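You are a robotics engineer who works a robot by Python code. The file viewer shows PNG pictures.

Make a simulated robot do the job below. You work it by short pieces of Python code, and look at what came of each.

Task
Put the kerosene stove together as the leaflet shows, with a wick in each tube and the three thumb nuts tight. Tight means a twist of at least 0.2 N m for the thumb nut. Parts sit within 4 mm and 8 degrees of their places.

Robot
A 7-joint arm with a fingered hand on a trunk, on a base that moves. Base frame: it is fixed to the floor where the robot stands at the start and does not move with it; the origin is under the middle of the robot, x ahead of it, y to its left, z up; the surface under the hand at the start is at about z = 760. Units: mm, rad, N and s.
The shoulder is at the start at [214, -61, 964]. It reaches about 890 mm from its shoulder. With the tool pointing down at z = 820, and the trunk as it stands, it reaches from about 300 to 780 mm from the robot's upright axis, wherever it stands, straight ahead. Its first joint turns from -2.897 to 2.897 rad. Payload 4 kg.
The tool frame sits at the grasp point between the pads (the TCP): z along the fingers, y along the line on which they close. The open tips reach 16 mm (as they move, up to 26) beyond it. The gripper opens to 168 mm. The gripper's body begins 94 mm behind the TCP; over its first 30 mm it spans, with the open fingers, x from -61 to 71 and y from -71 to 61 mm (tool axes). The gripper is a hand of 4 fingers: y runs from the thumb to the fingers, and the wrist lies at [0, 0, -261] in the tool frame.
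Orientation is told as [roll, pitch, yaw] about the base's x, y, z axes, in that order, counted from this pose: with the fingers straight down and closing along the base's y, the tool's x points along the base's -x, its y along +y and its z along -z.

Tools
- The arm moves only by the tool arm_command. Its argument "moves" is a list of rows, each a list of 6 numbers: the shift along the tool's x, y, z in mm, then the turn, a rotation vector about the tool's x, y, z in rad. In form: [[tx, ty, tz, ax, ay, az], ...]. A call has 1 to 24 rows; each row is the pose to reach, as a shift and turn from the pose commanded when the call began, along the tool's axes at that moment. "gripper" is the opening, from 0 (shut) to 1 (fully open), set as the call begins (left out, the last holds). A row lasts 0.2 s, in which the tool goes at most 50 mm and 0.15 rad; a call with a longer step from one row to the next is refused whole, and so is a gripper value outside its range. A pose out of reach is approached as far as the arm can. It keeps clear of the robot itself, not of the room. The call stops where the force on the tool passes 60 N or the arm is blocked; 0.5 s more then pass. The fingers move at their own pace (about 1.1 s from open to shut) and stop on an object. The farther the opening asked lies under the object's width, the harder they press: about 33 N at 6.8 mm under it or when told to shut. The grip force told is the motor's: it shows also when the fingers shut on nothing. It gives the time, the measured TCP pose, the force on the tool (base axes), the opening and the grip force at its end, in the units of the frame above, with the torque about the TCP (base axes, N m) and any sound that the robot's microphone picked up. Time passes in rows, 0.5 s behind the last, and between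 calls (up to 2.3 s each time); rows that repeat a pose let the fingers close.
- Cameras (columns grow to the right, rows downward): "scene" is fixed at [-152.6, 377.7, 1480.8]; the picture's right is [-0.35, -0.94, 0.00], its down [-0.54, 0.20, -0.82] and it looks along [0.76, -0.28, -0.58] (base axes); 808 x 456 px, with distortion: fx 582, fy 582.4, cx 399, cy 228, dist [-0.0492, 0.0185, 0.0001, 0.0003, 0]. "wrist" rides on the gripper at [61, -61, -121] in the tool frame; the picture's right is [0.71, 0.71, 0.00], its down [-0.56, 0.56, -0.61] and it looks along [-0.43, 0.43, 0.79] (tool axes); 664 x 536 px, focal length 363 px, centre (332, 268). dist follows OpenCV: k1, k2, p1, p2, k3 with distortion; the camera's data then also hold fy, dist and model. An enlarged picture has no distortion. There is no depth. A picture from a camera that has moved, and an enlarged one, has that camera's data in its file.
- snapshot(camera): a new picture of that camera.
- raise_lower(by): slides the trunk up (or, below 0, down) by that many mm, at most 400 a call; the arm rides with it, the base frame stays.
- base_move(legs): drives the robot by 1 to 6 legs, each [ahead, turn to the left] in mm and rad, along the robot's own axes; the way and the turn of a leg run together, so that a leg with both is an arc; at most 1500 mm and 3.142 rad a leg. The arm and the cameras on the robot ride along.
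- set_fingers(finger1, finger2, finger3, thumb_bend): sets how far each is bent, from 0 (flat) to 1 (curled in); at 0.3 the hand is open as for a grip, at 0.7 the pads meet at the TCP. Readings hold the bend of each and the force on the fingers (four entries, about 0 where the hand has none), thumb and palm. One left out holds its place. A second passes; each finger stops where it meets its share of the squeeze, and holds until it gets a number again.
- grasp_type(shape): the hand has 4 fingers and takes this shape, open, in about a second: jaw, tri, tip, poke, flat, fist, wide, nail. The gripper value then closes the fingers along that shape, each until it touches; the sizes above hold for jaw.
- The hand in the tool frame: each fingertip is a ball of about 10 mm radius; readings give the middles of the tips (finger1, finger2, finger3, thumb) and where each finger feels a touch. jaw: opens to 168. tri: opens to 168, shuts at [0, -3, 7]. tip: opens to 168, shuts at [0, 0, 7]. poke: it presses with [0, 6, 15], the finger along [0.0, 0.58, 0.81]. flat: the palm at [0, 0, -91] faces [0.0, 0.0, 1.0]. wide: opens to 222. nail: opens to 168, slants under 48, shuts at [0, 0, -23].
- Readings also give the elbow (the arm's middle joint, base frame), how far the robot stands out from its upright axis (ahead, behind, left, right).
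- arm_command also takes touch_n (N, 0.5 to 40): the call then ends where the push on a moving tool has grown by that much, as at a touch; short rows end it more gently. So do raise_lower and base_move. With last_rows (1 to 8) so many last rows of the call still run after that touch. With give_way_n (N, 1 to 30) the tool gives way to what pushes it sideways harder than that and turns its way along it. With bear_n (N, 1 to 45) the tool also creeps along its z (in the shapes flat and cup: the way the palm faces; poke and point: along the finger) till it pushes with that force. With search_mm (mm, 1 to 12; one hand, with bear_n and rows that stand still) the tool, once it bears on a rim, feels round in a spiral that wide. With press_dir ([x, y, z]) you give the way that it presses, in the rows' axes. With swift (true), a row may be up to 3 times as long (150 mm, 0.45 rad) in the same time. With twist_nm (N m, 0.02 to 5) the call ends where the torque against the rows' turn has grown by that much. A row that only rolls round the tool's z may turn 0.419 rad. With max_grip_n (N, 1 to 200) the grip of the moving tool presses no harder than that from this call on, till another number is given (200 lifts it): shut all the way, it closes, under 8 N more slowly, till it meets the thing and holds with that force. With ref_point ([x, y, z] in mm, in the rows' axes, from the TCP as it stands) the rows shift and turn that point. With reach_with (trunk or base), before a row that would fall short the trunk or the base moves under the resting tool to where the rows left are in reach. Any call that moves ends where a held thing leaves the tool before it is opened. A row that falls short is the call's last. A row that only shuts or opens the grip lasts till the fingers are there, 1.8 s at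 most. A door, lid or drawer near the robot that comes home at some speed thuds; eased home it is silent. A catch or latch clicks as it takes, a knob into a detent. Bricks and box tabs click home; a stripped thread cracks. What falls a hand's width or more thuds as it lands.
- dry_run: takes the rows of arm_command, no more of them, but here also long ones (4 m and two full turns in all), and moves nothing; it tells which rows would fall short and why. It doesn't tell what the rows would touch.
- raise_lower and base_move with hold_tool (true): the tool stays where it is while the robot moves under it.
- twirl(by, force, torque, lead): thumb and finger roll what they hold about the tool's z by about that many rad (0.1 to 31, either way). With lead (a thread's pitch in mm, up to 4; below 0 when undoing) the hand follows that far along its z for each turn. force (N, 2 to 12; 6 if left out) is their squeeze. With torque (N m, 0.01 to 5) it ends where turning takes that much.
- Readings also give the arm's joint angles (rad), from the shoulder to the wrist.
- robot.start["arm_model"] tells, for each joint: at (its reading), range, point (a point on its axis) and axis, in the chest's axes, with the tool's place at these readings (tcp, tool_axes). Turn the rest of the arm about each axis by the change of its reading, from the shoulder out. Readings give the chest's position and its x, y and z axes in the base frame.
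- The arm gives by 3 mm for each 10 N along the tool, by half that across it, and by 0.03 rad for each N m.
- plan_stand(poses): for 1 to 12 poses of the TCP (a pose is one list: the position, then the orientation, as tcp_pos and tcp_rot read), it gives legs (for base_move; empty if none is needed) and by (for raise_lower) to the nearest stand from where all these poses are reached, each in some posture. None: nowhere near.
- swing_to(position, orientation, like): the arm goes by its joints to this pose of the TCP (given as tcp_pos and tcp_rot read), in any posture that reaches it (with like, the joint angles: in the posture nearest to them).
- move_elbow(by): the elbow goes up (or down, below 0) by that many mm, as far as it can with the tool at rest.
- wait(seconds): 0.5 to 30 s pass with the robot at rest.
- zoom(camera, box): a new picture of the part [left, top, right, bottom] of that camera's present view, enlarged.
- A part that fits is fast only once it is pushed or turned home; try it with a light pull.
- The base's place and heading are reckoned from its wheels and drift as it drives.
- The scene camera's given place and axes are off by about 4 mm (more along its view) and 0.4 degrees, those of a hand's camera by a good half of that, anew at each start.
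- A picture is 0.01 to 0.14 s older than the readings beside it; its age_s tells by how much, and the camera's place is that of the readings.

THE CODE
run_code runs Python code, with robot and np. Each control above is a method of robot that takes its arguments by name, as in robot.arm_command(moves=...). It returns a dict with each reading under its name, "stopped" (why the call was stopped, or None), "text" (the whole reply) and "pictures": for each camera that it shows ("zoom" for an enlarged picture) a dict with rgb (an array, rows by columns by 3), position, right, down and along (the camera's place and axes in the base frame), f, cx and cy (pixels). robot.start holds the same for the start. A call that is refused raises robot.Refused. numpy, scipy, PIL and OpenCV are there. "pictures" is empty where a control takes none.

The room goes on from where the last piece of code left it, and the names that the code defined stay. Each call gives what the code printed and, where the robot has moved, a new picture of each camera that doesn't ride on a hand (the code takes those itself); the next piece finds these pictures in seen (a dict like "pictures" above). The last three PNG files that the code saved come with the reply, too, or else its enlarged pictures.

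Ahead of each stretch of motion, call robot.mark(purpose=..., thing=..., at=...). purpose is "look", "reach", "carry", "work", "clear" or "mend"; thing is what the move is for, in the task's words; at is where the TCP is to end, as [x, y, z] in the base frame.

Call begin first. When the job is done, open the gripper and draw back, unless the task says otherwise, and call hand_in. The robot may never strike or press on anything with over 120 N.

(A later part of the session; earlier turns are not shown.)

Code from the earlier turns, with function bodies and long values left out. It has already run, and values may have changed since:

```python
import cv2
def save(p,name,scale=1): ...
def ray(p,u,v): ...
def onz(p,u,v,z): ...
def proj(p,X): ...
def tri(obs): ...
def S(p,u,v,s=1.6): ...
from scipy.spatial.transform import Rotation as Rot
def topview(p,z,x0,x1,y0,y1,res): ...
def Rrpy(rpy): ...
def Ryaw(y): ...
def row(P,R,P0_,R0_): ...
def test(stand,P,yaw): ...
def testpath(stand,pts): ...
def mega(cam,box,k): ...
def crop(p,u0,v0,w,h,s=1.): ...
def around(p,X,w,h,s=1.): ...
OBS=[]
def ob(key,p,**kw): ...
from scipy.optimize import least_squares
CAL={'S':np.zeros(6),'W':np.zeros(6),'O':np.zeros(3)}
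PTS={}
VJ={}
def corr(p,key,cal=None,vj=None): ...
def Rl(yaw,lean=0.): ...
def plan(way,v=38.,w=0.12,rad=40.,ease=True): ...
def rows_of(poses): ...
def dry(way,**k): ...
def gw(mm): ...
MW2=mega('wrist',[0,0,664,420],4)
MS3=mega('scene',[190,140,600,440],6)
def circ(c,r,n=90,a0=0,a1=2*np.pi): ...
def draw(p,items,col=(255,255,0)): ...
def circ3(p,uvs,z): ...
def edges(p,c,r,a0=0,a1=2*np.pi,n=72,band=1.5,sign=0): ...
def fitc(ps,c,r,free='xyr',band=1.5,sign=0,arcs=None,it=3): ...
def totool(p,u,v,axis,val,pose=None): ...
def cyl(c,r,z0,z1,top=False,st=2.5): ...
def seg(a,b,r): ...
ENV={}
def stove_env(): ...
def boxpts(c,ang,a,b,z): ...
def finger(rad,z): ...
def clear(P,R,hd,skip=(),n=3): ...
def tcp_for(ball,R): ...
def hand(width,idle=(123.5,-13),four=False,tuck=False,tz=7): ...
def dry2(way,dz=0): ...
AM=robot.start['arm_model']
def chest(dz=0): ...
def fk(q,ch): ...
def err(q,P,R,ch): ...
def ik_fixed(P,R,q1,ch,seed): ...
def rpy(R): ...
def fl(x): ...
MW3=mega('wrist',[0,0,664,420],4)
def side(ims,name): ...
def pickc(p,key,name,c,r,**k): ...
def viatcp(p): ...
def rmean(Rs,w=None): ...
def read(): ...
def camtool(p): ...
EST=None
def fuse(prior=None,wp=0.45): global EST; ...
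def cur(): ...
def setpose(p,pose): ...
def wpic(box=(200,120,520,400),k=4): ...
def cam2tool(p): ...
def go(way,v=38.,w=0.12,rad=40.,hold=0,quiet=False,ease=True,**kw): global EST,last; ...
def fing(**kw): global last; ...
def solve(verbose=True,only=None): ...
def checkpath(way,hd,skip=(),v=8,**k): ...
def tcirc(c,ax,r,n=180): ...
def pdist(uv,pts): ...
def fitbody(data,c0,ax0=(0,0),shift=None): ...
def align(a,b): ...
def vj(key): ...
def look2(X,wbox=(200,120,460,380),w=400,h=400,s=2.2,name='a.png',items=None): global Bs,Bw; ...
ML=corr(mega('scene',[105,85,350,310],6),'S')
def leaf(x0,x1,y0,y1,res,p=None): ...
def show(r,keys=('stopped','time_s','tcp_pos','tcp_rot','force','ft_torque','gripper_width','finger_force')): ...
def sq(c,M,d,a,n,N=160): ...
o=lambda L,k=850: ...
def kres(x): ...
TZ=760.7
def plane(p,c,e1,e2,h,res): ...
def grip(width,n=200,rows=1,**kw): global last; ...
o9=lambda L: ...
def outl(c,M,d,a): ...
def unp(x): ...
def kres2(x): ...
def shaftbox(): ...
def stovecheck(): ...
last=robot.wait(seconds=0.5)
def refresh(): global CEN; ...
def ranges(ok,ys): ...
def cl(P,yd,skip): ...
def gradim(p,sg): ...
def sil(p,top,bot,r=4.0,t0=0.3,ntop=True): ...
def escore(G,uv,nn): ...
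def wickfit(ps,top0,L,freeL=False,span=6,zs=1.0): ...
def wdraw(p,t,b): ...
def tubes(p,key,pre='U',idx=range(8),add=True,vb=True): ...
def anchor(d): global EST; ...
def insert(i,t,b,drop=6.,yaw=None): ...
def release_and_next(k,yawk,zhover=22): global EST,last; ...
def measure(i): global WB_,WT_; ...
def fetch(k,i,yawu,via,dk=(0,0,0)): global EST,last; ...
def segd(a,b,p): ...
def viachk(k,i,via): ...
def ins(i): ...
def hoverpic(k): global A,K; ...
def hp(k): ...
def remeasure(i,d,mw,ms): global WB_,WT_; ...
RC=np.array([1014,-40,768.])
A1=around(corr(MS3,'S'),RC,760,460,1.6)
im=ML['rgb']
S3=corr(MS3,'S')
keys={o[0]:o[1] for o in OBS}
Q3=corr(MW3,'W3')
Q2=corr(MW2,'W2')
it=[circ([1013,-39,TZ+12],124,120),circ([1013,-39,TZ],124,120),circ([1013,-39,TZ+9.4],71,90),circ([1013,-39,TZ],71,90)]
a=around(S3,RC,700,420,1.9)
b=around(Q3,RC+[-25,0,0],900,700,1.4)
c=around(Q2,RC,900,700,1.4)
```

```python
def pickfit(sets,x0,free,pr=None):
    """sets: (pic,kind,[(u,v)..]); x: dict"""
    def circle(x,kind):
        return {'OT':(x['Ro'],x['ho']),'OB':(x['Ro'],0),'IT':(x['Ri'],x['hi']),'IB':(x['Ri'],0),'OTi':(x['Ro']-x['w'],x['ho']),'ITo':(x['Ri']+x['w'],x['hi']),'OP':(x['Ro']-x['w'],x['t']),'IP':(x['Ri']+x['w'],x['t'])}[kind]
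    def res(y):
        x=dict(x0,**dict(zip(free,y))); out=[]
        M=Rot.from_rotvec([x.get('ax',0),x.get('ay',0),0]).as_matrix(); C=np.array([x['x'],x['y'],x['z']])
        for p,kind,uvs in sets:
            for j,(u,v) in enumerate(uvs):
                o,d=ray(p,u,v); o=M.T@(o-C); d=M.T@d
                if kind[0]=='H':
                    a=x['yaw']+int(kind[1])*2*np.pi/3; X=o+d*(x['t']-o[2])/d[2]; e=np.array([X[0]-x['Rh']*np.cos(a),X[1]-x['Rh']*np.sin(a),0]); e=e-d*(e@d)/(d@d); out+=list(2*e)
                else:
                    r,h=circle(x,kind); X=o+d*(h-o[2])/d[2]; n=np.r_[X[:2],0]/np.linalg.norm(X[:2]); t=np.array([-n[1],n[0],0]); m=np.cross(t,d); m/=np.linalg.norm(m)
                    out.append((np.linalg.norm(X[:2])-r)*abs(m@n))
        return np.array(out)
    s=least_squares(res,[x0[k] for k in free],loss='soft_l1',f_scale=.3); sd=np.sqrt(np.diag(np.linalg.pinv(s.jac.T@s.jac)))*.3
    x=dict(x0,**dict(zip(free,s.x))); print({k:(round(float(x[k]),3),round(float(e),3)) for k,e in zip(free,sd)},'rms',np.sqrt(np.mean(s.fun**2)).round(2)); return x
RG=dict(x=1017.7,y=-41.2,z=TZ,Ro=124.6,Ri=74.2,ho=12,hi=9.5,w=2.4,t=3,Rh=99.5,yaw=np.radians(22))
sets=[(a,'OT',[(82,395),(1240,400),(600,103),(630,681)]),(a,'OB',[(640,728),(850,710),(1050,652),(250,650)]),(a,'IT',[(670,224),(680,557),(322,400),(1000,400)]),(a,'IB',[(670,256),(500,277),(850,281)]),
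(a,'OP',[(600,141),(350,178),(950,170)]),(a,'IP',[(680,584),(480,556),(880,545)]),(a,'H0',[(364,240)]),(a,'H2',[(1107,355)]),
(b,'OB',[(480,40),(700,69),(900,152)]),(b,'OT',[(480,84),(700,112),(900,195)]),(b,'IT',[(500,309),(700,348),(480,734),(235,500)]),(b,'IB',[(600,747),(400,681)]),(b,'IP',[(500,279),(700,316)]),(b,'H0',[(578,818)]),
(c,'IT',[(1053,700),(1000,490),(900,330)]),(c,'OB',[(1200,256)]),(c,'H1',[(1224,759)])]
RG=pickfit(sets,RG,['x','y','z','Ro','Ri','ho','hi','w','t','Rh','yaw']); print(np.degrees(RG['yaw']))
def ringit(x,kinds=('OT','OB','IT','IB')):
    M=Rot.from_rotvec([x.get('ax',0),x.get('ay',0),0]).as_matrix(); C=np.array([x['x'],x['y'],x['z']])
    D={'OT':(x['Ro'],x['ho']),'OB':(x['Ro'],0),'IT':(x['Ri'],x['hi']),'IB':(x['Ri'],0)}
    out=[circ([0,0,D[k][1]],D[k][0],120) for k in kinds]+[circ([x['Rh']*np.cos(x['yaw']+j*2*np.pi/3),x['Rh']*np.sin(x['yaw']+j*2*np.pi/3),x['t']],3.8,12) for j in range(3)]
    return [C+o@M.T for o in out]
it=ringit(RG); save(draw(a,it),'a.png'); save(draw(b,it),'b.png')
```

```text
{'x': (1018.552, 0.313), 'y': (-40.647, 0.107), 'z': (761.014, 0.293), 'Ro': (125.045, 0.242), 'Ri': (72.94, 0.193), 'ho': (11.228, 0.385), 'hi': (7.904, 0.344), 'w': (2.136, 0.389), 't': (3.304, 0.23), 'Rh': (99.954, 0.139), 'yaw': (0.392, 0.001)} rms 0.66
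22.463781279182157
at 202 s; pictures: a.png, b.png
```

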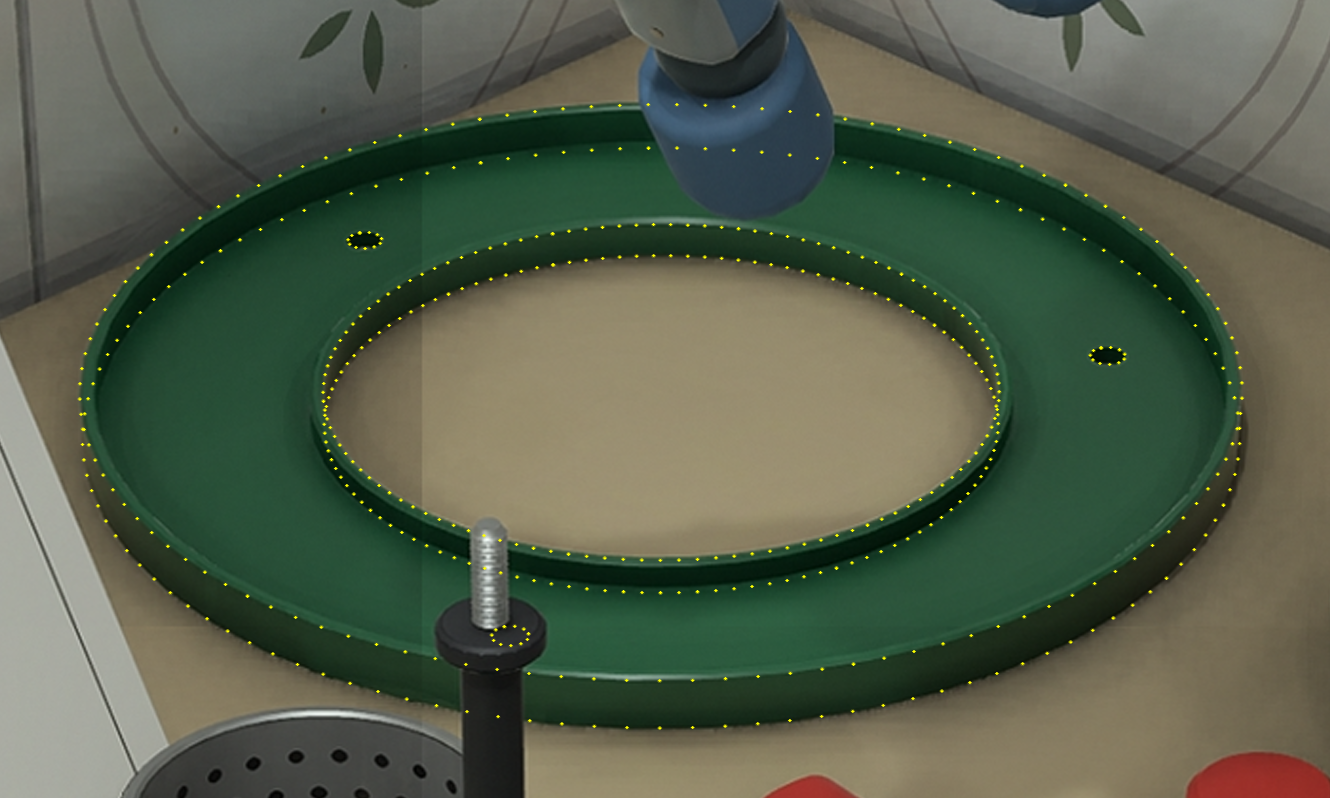

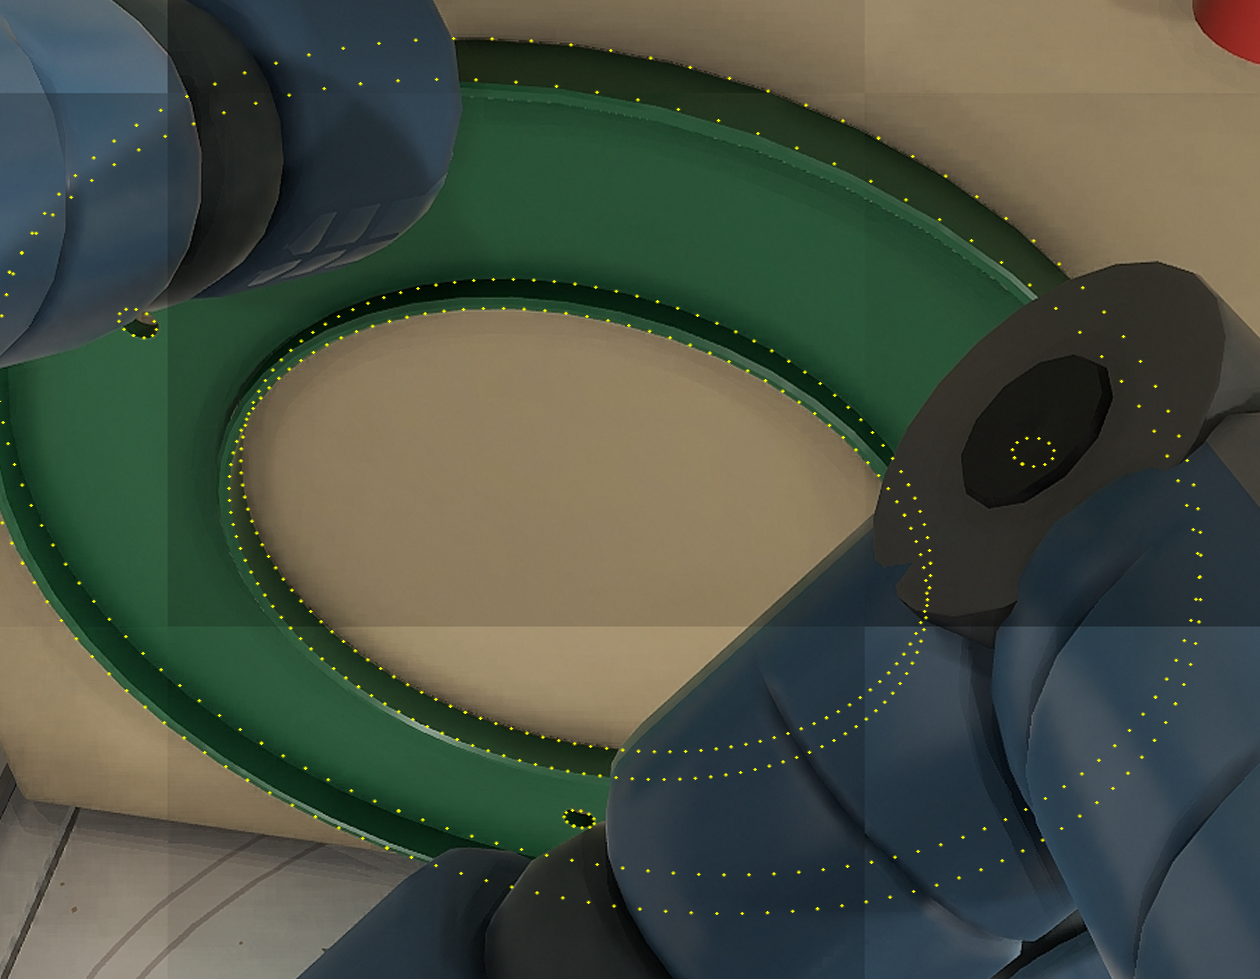

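```python
print(last['text'])
print(robot.start['arm_model'])
RC=np.array([RG['x'],RG['y'],TZ])
for yaw in (-97,-60):
    R=Ryaw(np.radians(yaw)); P,_=cur()
    print(robot.dry_run(moves=rows_of([(np.r_[P[:2],980],R),(np.array([800,0,950.]),R),(RC+[0,0,70],R),(RC+[0,0,25],R)]))['text'].split('fingertips')[0])
print(robot.plan_stand(poses=[[*fl(RC+[0,0,25]),0,0,-1.3],[*fl(RC+[0,0,130]),0,0,-1.3],[614,62,990,0,0,-1.3]])['text'].split('fingertips')[0])
S0=corr(seen['scene'],'S')
for uv in ((470,377),(380,456),(560,295),(612,232),(122,267),(300,456)): print(uv,onz(S0,*uv,TZ))
```

```text
time_s: 202.1
tcp_pos: [566.9, 56.9, 888.7]
tcp_rot: [0.022, 0.008, -1.691]
force: [2.8, 0.3, 0.5]
ft_torque: [-0.01, -0.04, 0.01]
gripper_width: 5.6
finger_force: 8.9
shape: tip
bend: [0.27, 0.69, 0.27, 0.69]
finger forces: [0.0, 10.1, 0.0, 0.1, 7.0, 0.0]
fingertips: [[97.0, -0.8, 3.9], [-0.3, 13.1, 6.5], [-97.4, 1.5, 4.7], [0.1, -10.1, 6.3]]
touch: [-, [0.1, 5.7, 5.3], -, [-0.2, -3.4, 6.3]]
joint angles: [0.492, -1.176, -0.108, 2.304, 0.026, 0.925, 0.925]
elbow: [387.9, -126.4, 1287.6]
joints allow a turn about the tool's z of: [2.094, -3.84]
trunk travel left (down, up): [-507.0, 83.0]
robot x, y, heading: [171.2, -85.6, 0.14]
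stands out: [481.0, 263.0, 267.0, 267.0]
chest position: [166.3, -85.4, 1023.3]
chest axes: [[0.99, 0.1408, -0.0003], [-0.1408, 0.99, -0.0001], [0.0003, 0.0002, 1.0]]
{'at': [0.37909, -1.32017, -0.01117, 1.58179, -0.30491, 1.57097, -0.32481], 'range': [[-2.86234, 2.86234], [-2.35619, 2.35619], [-1.46608, 2.05949], [0.03491, 2.56563], [-1.46608, 1.46608], [-2.00713, 2.00713], [-3.00197, 3.00197]], 'point': [[60.0, -0.1, -159.7], [214.2, -61.5, -79.7], [214.2, -61.5, 0.1], [233.6, -34.8, 262.7], [358.2, 136.1, 298.7], [382.1, 207.1, 298.7], [382.1, 207.1, 228.7]], 'axis': [[0.0, 0.0001, -1.0], [0.0, 0.0001, -1.0], [-0.8082, 0.5889, 0.0], [-0.8082, 0.5889, 0.0], [0.0001, 0.0002, -1.0], [-0.9477, 0.3192, 0.0], [0.0001, 0.0001, -1.0]], 'slides': [False, False, False, False, False, False, False], 'tcp': [382.1, 207.1, 38.0], 'tool_axes': [[-1.0, 0.0001, -0.0001], [0.0001, 1.0, 0.0001], [0.0001, 0.0001, -1.0]]}
would fall short: row 3, 4 (row 3: the arm can't take that pose from this posture; short by 102.0 mm and 0.0 rad; no clear posture reaches the last pose from here; it does with the base 100.0 mm ahead and 0.0 to the left; it does with the tool turned by [0.332, -0.419, 0.0] rad about the base axes; with reach_with the robot looks for a place from which the rows are in reach)

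would fall short: row 3, 4 (row 3: the arm can't take that pose from this posture; short by 103.0 mm and 0.0 rad; no clear posture reaches the last pose from here; it does with the base 100.0 mm ahead and 0.0 to the left; it does with the tool turned by [0.262, -0.454, 0.0] rad about the base axes; with reach_with the robot looks for a place from which the rows are in reach)

legs: None
by: None
(470, 377) [384.78  57.62 760.7 ]
(380, 456) [300.07 235.64 760.7 ]
(560, 295) [ 504.95 -184.42  760.7 ]
(612, 232) [ 642.58 -401.9   760.7 ]
(122, 267) [869.33 582.94 760.7 ]
(300, 456) [337.61 339.8  760.7 ]
at 202 s; pictures: scene
```

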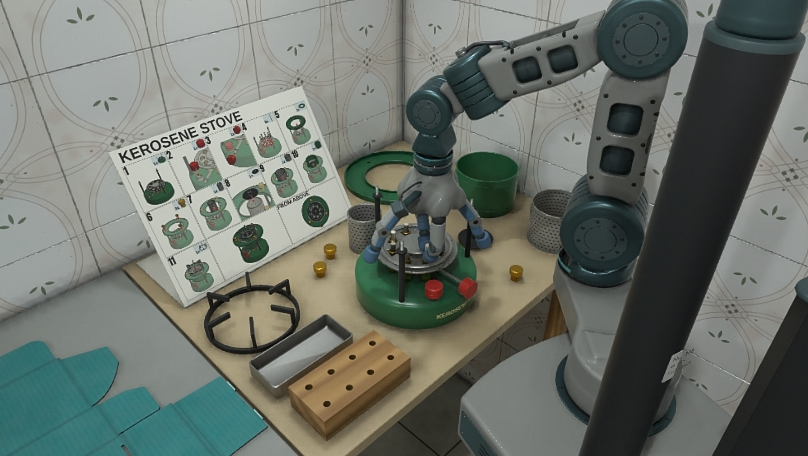

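```python
RING=dict(RG); RG=np.array(AM['range'])
ENV['ring']=np.concatenate([cyl(RC,125,TZ,TZ+12),cyl(RC,73,TZ,TZ+8),cyl(RC,124,TZ+3,TZ+3,75)])
def wallpts(a,b,z1=1300,st=6):
    a,b=np.array(a,float),np.array(b,float); n=int(np.linalg.norm(b-a)/st); return np.array([[*(a+(b-a)*s),z] for s in np.linspace(0,1,n) for z in np.arange(TZ,z1,st)])
ENV['wallR']=wallpts((1192,-131),(560,-443)); ENV['wallB']=wallpts((1192,-131),(869,583))
print(ENV['leaflet'].min(0),ENV['leaflet'].max(0))
def gpose(az,c=99,z=TZ+24.5):
    a=np.radians(az); return np.array([RC[0]+c*np.cos(a),RC[1]+c*np.sin(a),z]),Ryaw(a-np.pi*1.5)
for az in range(180,212,4):
    P,R=gpose(az)
    print(az,P.round(0),clear(P,R,hand(68,tz=15),skip=('ring','table'),n=3),clear(P,R,hand(52,idle=(97,5),tz=15),skip=('ring','table'),n=2))
P0_,R0_=cur()
for az in (188,196):
    P,R=gpose(az)
    for dz in (0,40,80):
        print(az,dz,[dry2([([P0_[0],P0_[1],960],R0_),([780,-30,900],R),(P+[0,0,h],R)],dz)[:150] for h in (0,60,115)])
```

```text
[714.44  67.68 765.5 ] [ 995.91  513.62 1060.5 ]
180 [920. -41. 785.] [(-8.6, 'leaflet', 'f1'), (1.6, 'drum', 'f3'), (99.0, 'N0', 'f1')] [(2.2, 'leaflet', 'f1'), (15.6, 'drum', 'f3')]
184 [920. -48. 785.] [(-1.0, 'leaflet', 'f1'), (7.4, 'drum', 'f3'), (99.0, 'N0', 'f1')] [(9.9, 'leaflet', 'f1'), (17.3, 'drum', 'f3')]
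188 [921. -54. 785.] [(8.9, 'leaflet', 'f1'), (14.7, 'drum', 'f3'), (60.6, 'wallR', 'f3')] [(18.9, 'leaflet', 'f1'), (20.5, 'drum', 'f3')]
192 [922. -61. 785.] [(18.6, 'leaflet', 'f1'), (23.1, 'drum', 'f3'), (51.5, 'wallR', 'f3')] [(25.1, 'drum', 'f3'), (28.1, 'leaflet', 'f1')]
196 [923. -68. 785.] [(28.2, 'leaflet', 'f1'), (30.7, 'drum', 'f3'), (43.0, 'wallR', 'f3')] [(31.0, 'drum', 'f3'), (37.5, 'leaflet', 'f1')]
200 [926. -75. 785.] [(27.0, 'drum', 'th'), (35.0, 'wallR', 'f3'), (38.0, 'leaflet', 'f1')] [(30.1, 'drum', 'th'), (46.9, 'leaflet', 'f1')]
204 [928. -81. 785.] [(18.8, 'drum', 'th'), (27.4, 'wallR', 'f3'), (47.9, 'leaflet', 'f1')] [(22.4, 'drum', 'th'), (53.8, 'wallR', 'f3')]
208 [931. -87. 785.] [(11.5, 'drum', 'th'), (20.5, 'wallR', 'f3'), (57.8, 'leaflet', 'f1')] [(15.7, 'drum', 'th'), (46.9, 'wallR', 'f3')]
188 0 ['every row is in reach', 'every row is in reach', 'every row is in reach']
188 40 ['every row is in reach', 'every row is in reach', 'every row is in reach']
188 80 ['every row is in reach', 'every row is in reach', 'every row is in reach']
196 0 ['every row is in reach', 'every row is in reach', 'every row is in reach']
196 40 ['every row is in reach', 'every row is in reach', 'every row is in reach']
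196 80 ['every row is in reach', 'every row is in reach', 'every row is in reach']
at 202 s; pictures: scene
```

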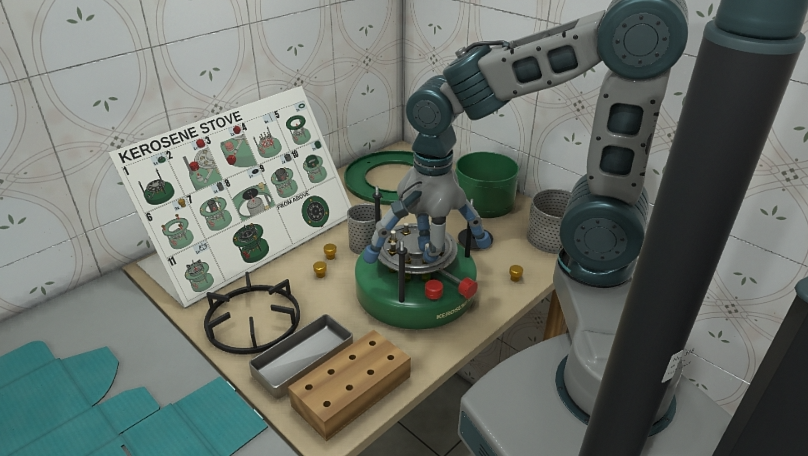

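```python
PG,RGR=gpose(196)
P,R=cur()
robot.mark(purpose='clear',thing='wick',at=fl([P[0],P[1],975]))
ps=[(P+[0,0,z],R) for z in (1.5,4,12,35,65)]
way=[([P[0],P[1],980],R),([740,-10,980],RGR),([PG[0],PG[1],885],RGR),(PG+[0,0,24],RGR)]
sv=EST; EST=ps[-1]; checkpath(way,hand(68,tz=15),rad=35); EST=sv; dry([ps[-1]]+way,rad=35)
```

```text
clearance {}
every row is in reach
at 202 s; pictures: scene
```

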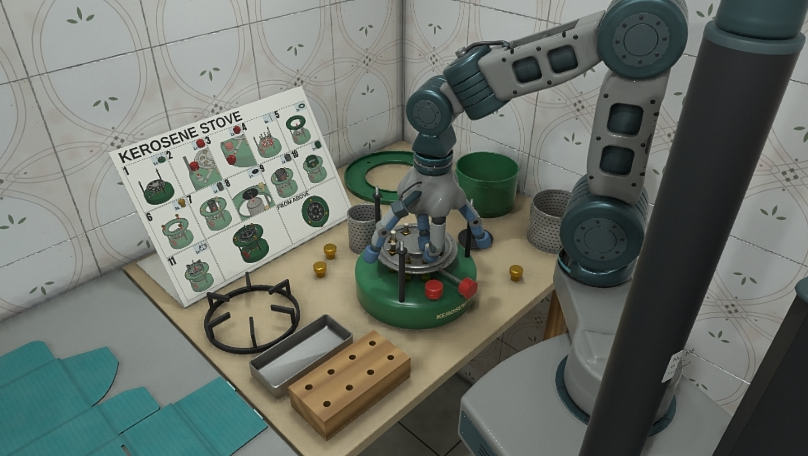

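```python
last=robot.arm_command(moves=rows_of(ps),gripper=gw(18)); EST=ps[-1]
if not last['stopped']:
    robot.mark(purpose='reach',thing='top ring',at=fl(PG))
    go(way,rad=35,gripper=gw(68))
print(last['fingertips'],last['bend'],last['trunk travel left (down, up)'],last['joint angles'])
MWR=wpic((0,0,664,536),3); save(cv2.resize(MWR['rgb'],None,fx=.66,fy=.66,interpolation=cv2.INTER_AREA),'a.png')
MSt=mega('scene',[350,175,500,300],6); save(MSt['rgb'],'b.png')
```

```text
est [922.81 -67.66 809.27] [-0.005, -0.003, -1.291] stopped=None | time_s=207.2 | force=[1.3, 0.0, 0.0] | ft_torque=[0.01, -0.02, 0.0] | gripper_width=66.8 | finger_force=0.1
[[123.6, 0.3, -11.7], [0.2, 42.9, 7.1], [-124.6, -0.1, -12.0], [-0.8, -42.5, 6.3]] [0.05, 0.54, 0.05, 0.54] [-507.0, 83.0] [0.342, -0.284, 1.112, 0.716, 0.021, 1.319, -0.218]
at 207 s; pictures: scene, a.png, b.png
```

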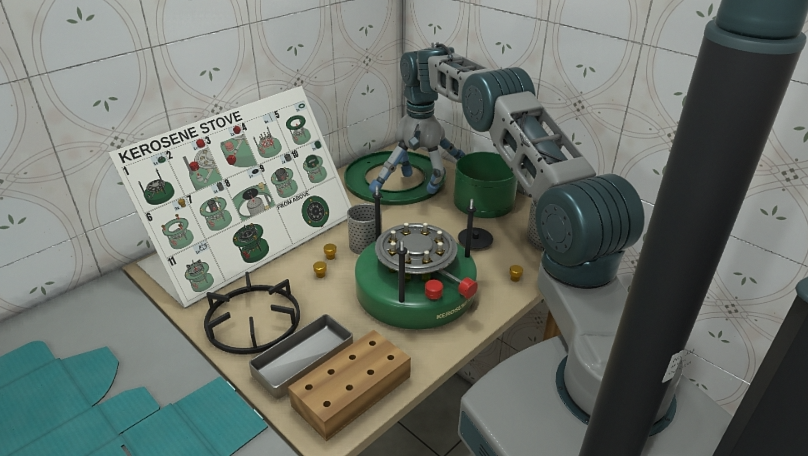

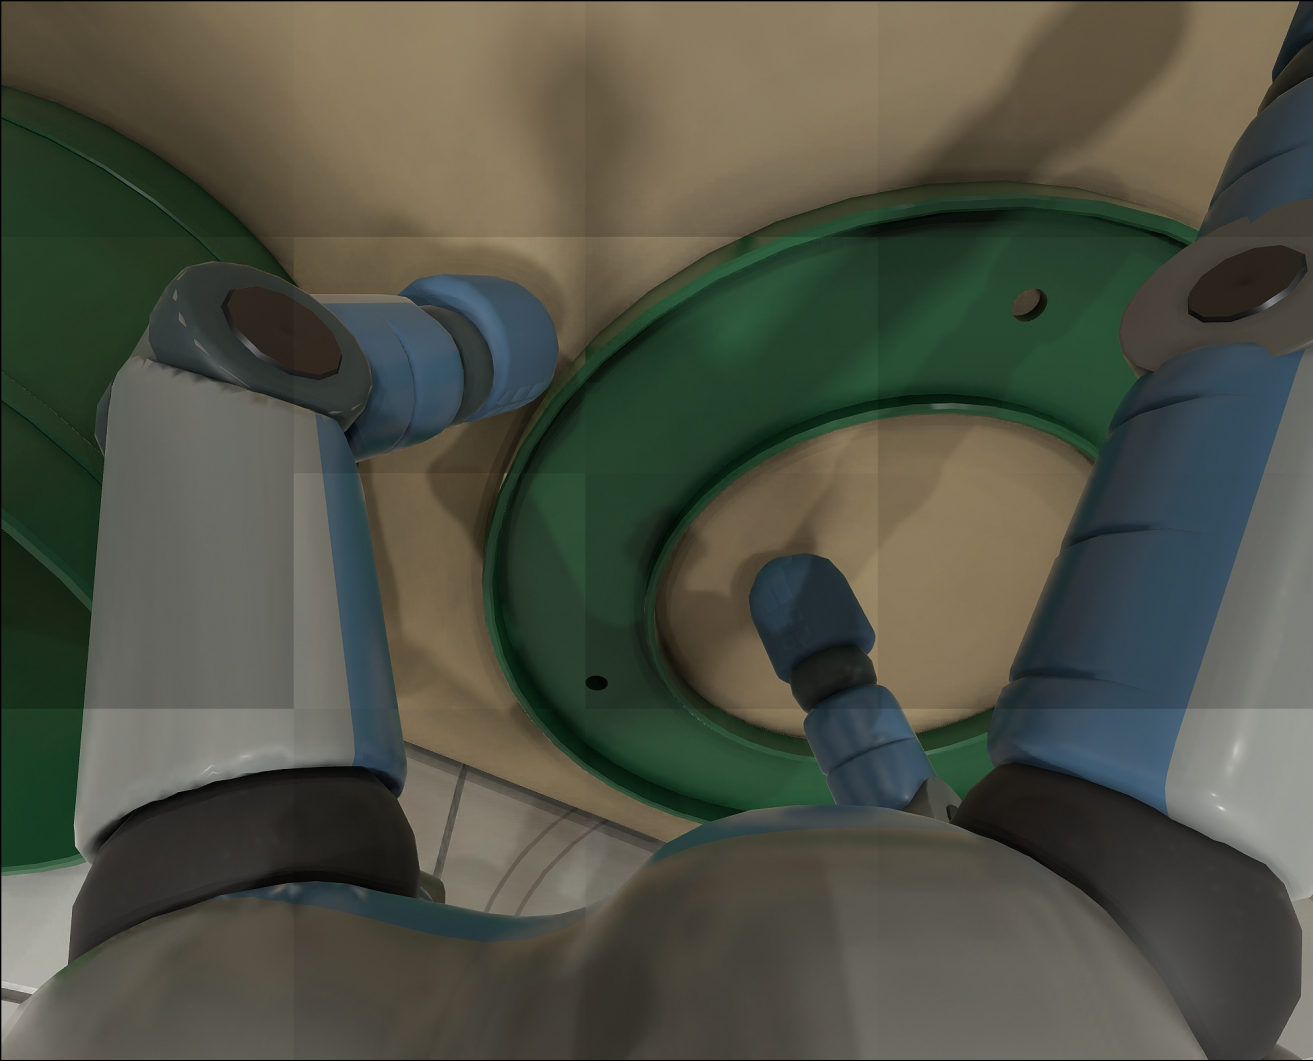

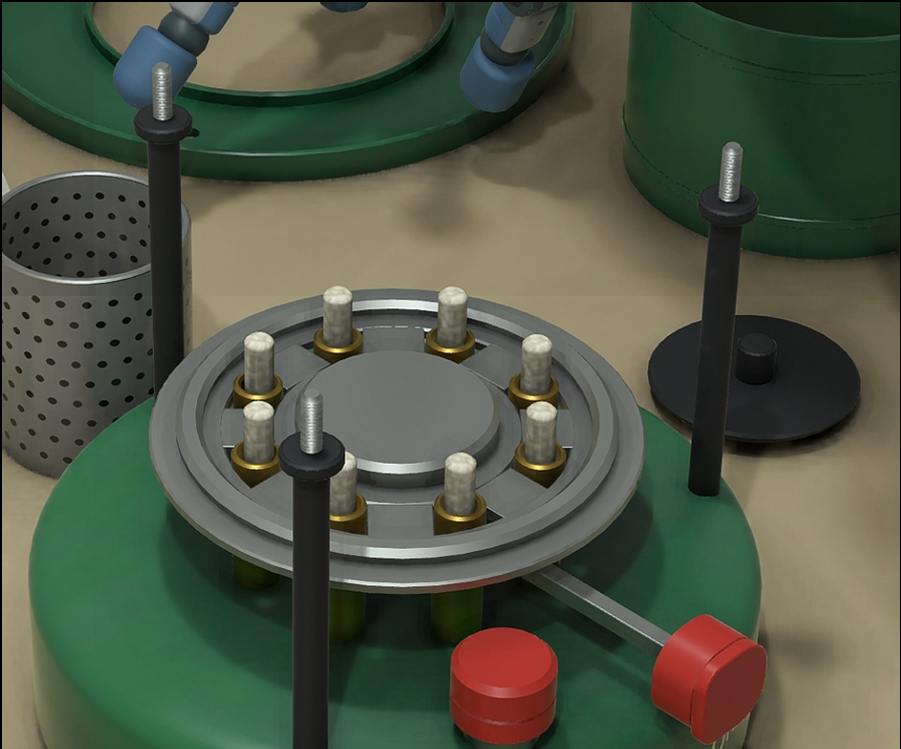

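```python
qw=corr(MWR,'Wx'); Aw=crop(qw,680,220,1200,1050,1.1) 
save(draw(Aw,ringit(RING)),'a.png'); print(MWR['rgb'].shape)
```

```text
(1607, 1990, 3)
at 207 s; pictures: a.png
```

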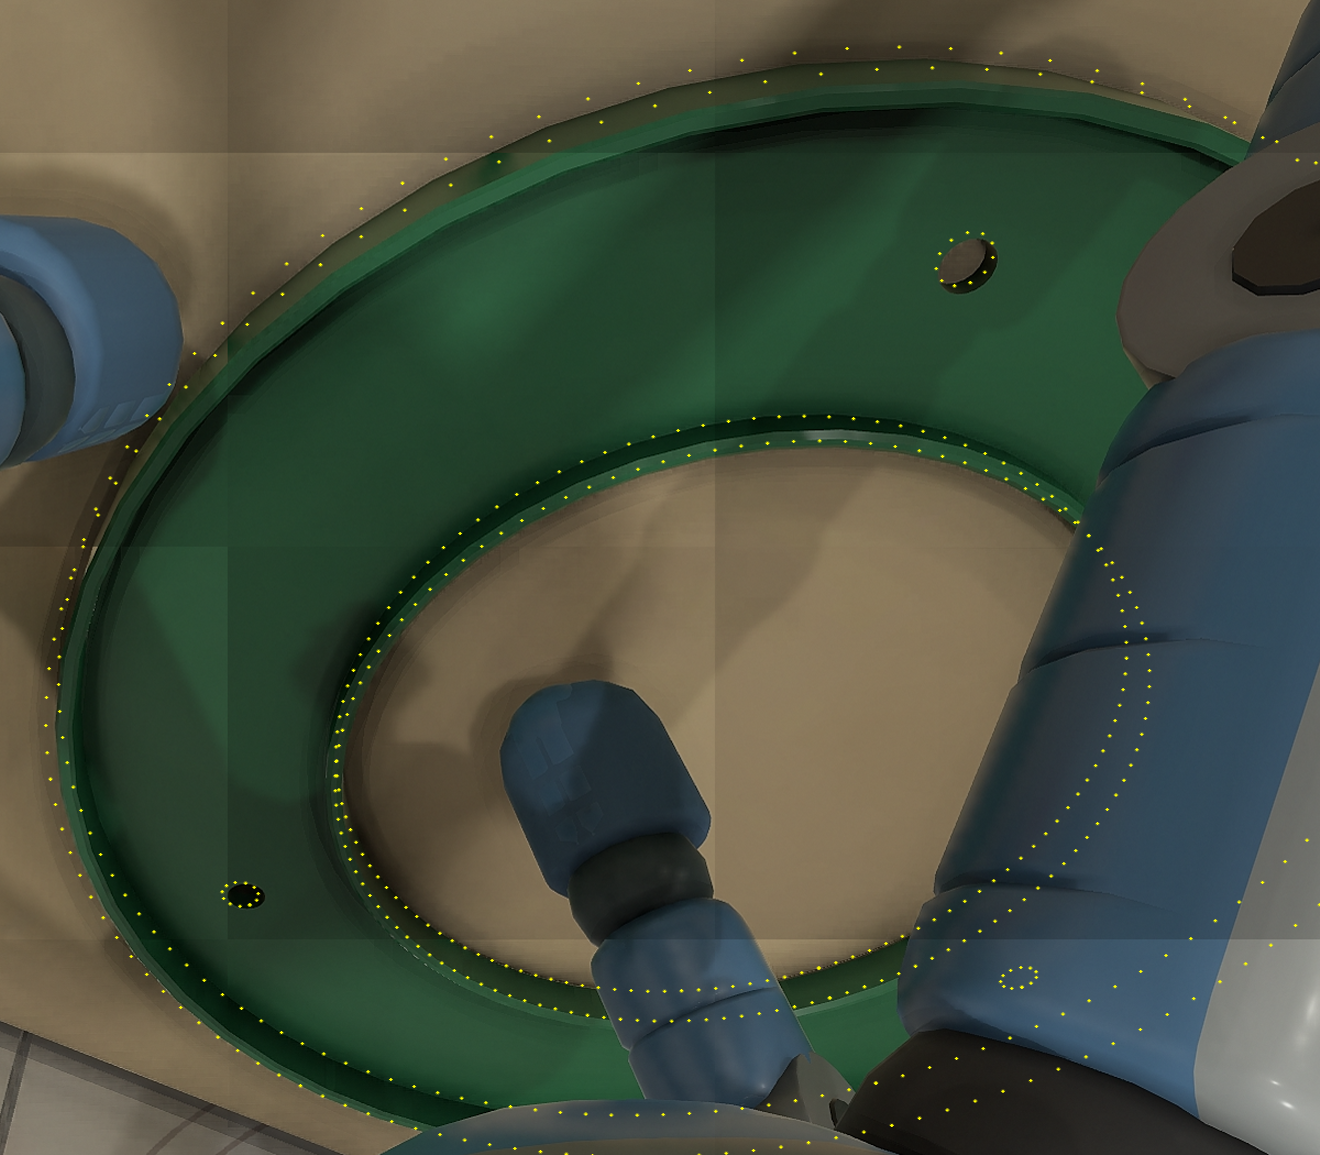

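```python
s2=[(Aw,'OB',[(800,65),(930,59),(1060,71),(670,88),(555,123),(437,178),(330,246)]),(Aw,'OT',[(860,85),(950,84),(1090,95),(600,132),(480,182),(370,247),(62,680),(57,740),(72,860),(250,1055)]),
(Aw,'IT',[(830,447),(720,459),(600,497),(480,565),(950,458),(1040,495),(550,1011)]),(Aw,'IB',[(560,981),(830,968)]),(Aw,'H1',[(968,265)]),(Aw,'H2',[(245,895)])]
R2=pickfit(s2,dict(RING,z=TZ,t=3.0,Rh=100.),['x','y','z','Ro','Ri','ho','hi','yaw'])
R3=pickfit(s2+sets,dict(RING,z=TZ,t=3.0,Rh=100.),['x','y','z','Ro','Ri','ho','hi','yaw','t'])
save(draw(Aw,ringit(R2)),'a.png')
```

```text
{'x': (1020.026, 0.235), 'y': (-40.147, 0.138), 'z': (760.709, 0.28), 'Ro': (124.609, 0.198), 'Ri': (73.015, 0.251), 'ho': (11.313, 0.391), 'hi': (8.895, 0.394), 'yaw': (0.392, 0.002)} rms 0.43
{'x': (1019.923, 0.221), 'y': (-40.744, 0.117), 'z': (759.857, 0.208), 'Ro': (124.751, 0.18), 'Ri': (73.339, 0.177), 'ho': (11.444, 0.3), 'hi': (8.374, 0.337), 'yaw': (0.391, 0.001), 't': (3.731, 0.206)} rms 0.79
at 207 s; pictures: a.png
```

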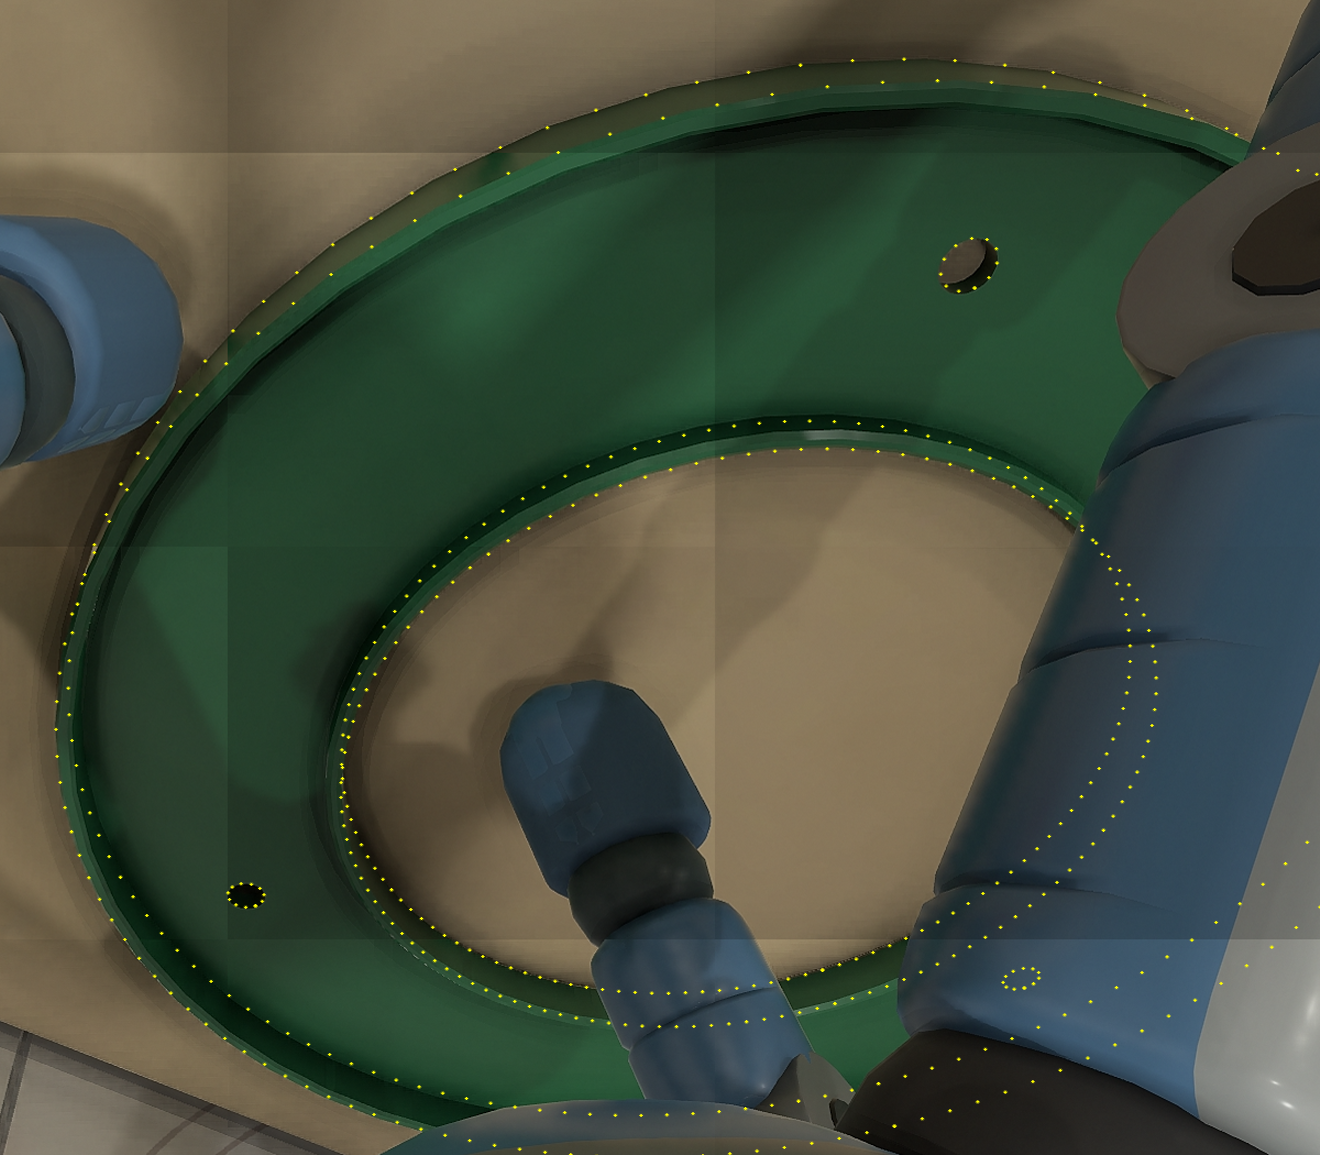

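```python
RING.update(x=R2['x'],y=R2['y'],z=R2['z'],Ro=124.7,Ri=73.1,ho=11.5,hi=8.7,t=3.0,Rh=100.,yaw=R2['yaw']); RC=np.array([RING['x'],RING['y'],TZ])
PG,RGR=gpose(196); RGl=RGR@Rot.from_rotvec([0.008,0,0]).as_matrix()
go([(np.r_[PG[:2],787],RGl),(np.r_[PG[:2],774],RGl)],v=5,rad=3,ease=False,touch_n=3)
print(last['fingertips'],last.get('touch'),last['finger forces'])
```

```text
est [925.97 -66.37 778.49] [-0.005, -0.003, -1.291] stopped=stopped in row 8: the force on the tool changed by as much a | time_s=209.5 | force=[0.6, -0.1, 1.6] | ft_torque=[0.04, -0.02, 0.02] | gripper_width=67.9 | finger_force=0.0
[[123.6, 0.3, -11.7], [0.2, 42.9, 7.1], [-124.6, -0.1, -12.0], [-0.8, -42.5, 6.3]] [None, [1.5, 45.5, 18.2], None, None] [0.1, 0.9, 0.0, 0.0, 0.0, 0.1]
at 210 s; pictures: scene
```

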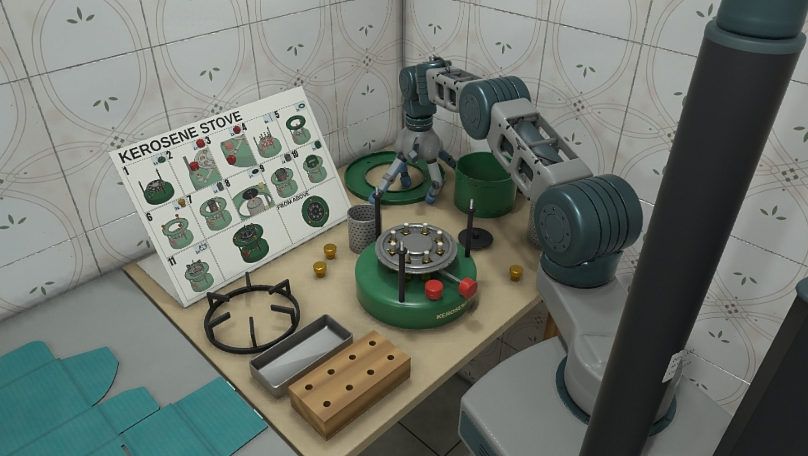

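```python
last=robot.arm_command(moves=[[0,0,0,0,0,0]]*3,gripper=0.,max_grip_n=200,bear_n=4); fuse()
print(last['text'].split('joint angles')[0]); print(cur()[0])
MWR2=wpic((0,0,664,536),3); save(cv2.resize(MWR2['rgb'],None,fx=.66,fy=.66,interpolation=cv2.INTER_AREA),'a.png')
```

```text
time_s: 211.9
tcp_pos: [925.6, -66.6, 779.6]
tcp_rot: [-0.005, 0.002, -1.288]
force: [-0.5, 0.7, 7.5]
ft_torque: [0.0, 0.06, -0.02]
gripper_width: 25.2
finger_force: 33.5
shape: tip
bend: [0.25, 0.78, 0.25, 0.65]
finger forces: [0.0, 0.0, 0.1, 0.0, 0.0, 0.1]
fingertips: [[99.7, 0.2, 3.0], [0.2, -3.5, -7.7], [-100.2, 0.0, 3.9], [0.0, -10.1, -1.3]]

[925.13 -66.28 780.9 ]
at 212 s; pictures: scene, a.png
```

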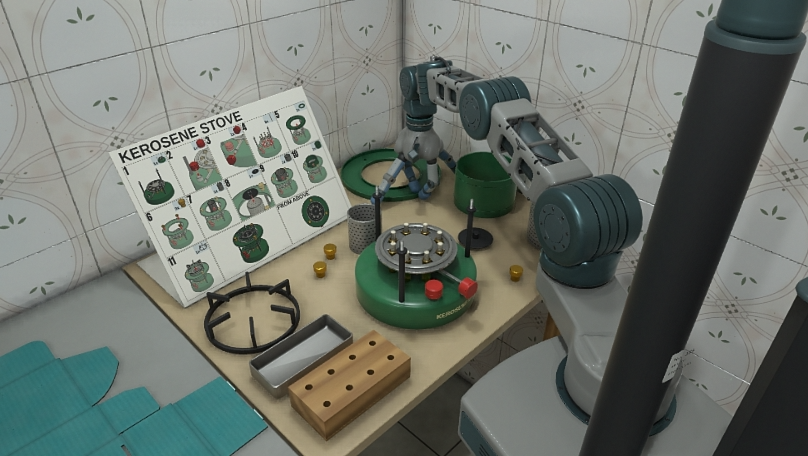

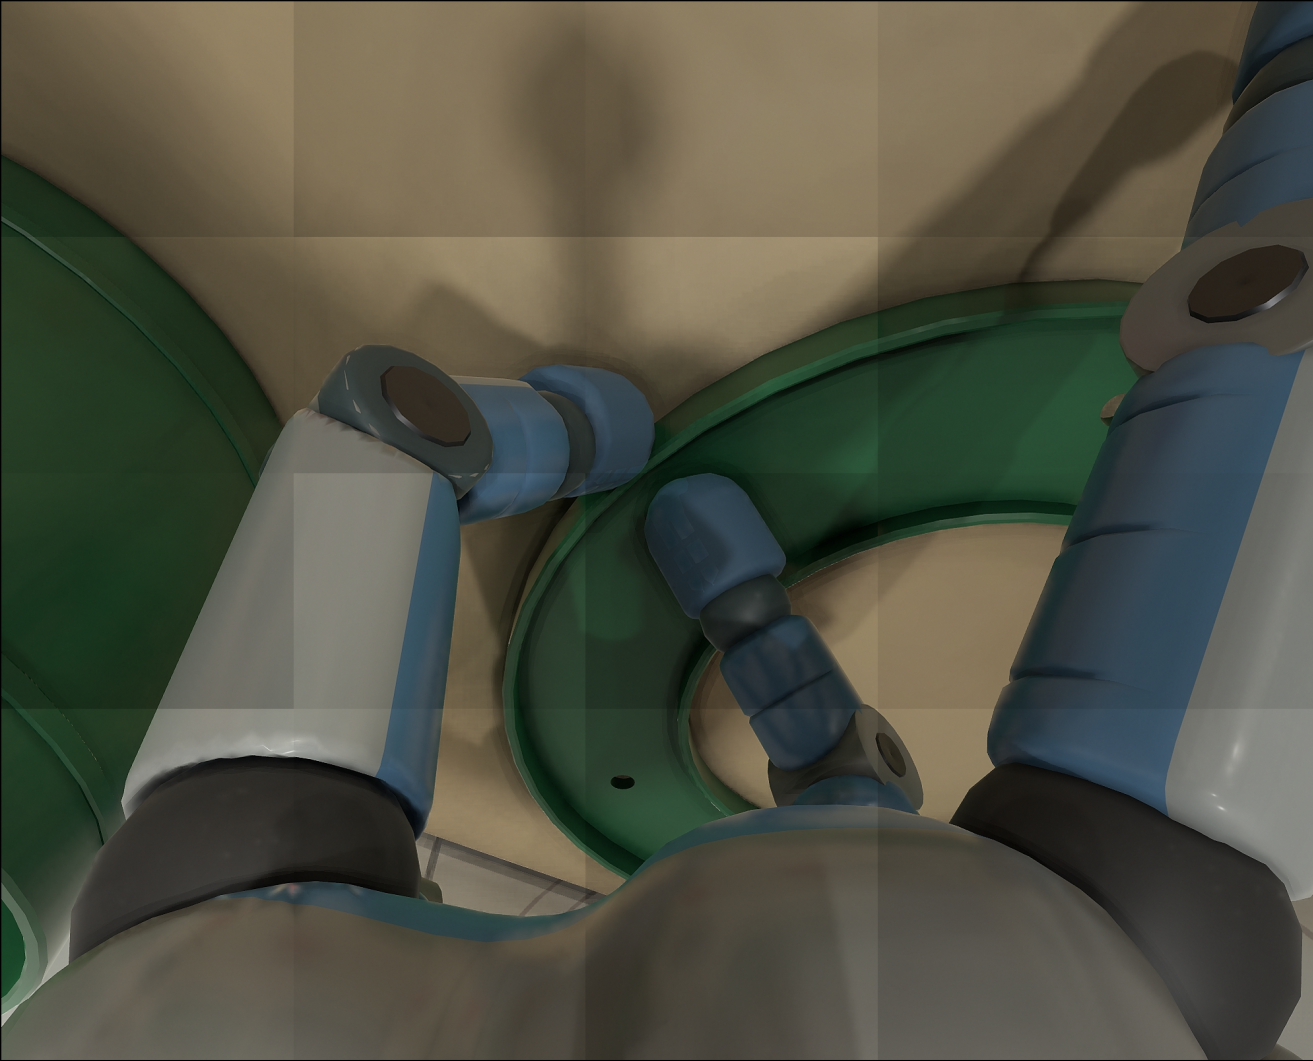

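```python
r=robot.snapshot(camera='wrist'); print(r['text'][:900])
qw=corr(MWR2,'Wx'); Aw=crop(qw,700,380,1100,980,1.1); save(draw(Aw,ringit(RING)),'a.png')
MSr=corr(mega('scene',[335,130,460,215],6),'S'); As=around(MSr,RC+[0,0,10],740,460,1.8); save(draw(As,ringit(RING)),'b.png')
```

```text
taken
at 212 s; pictures: a.png, b.png
```

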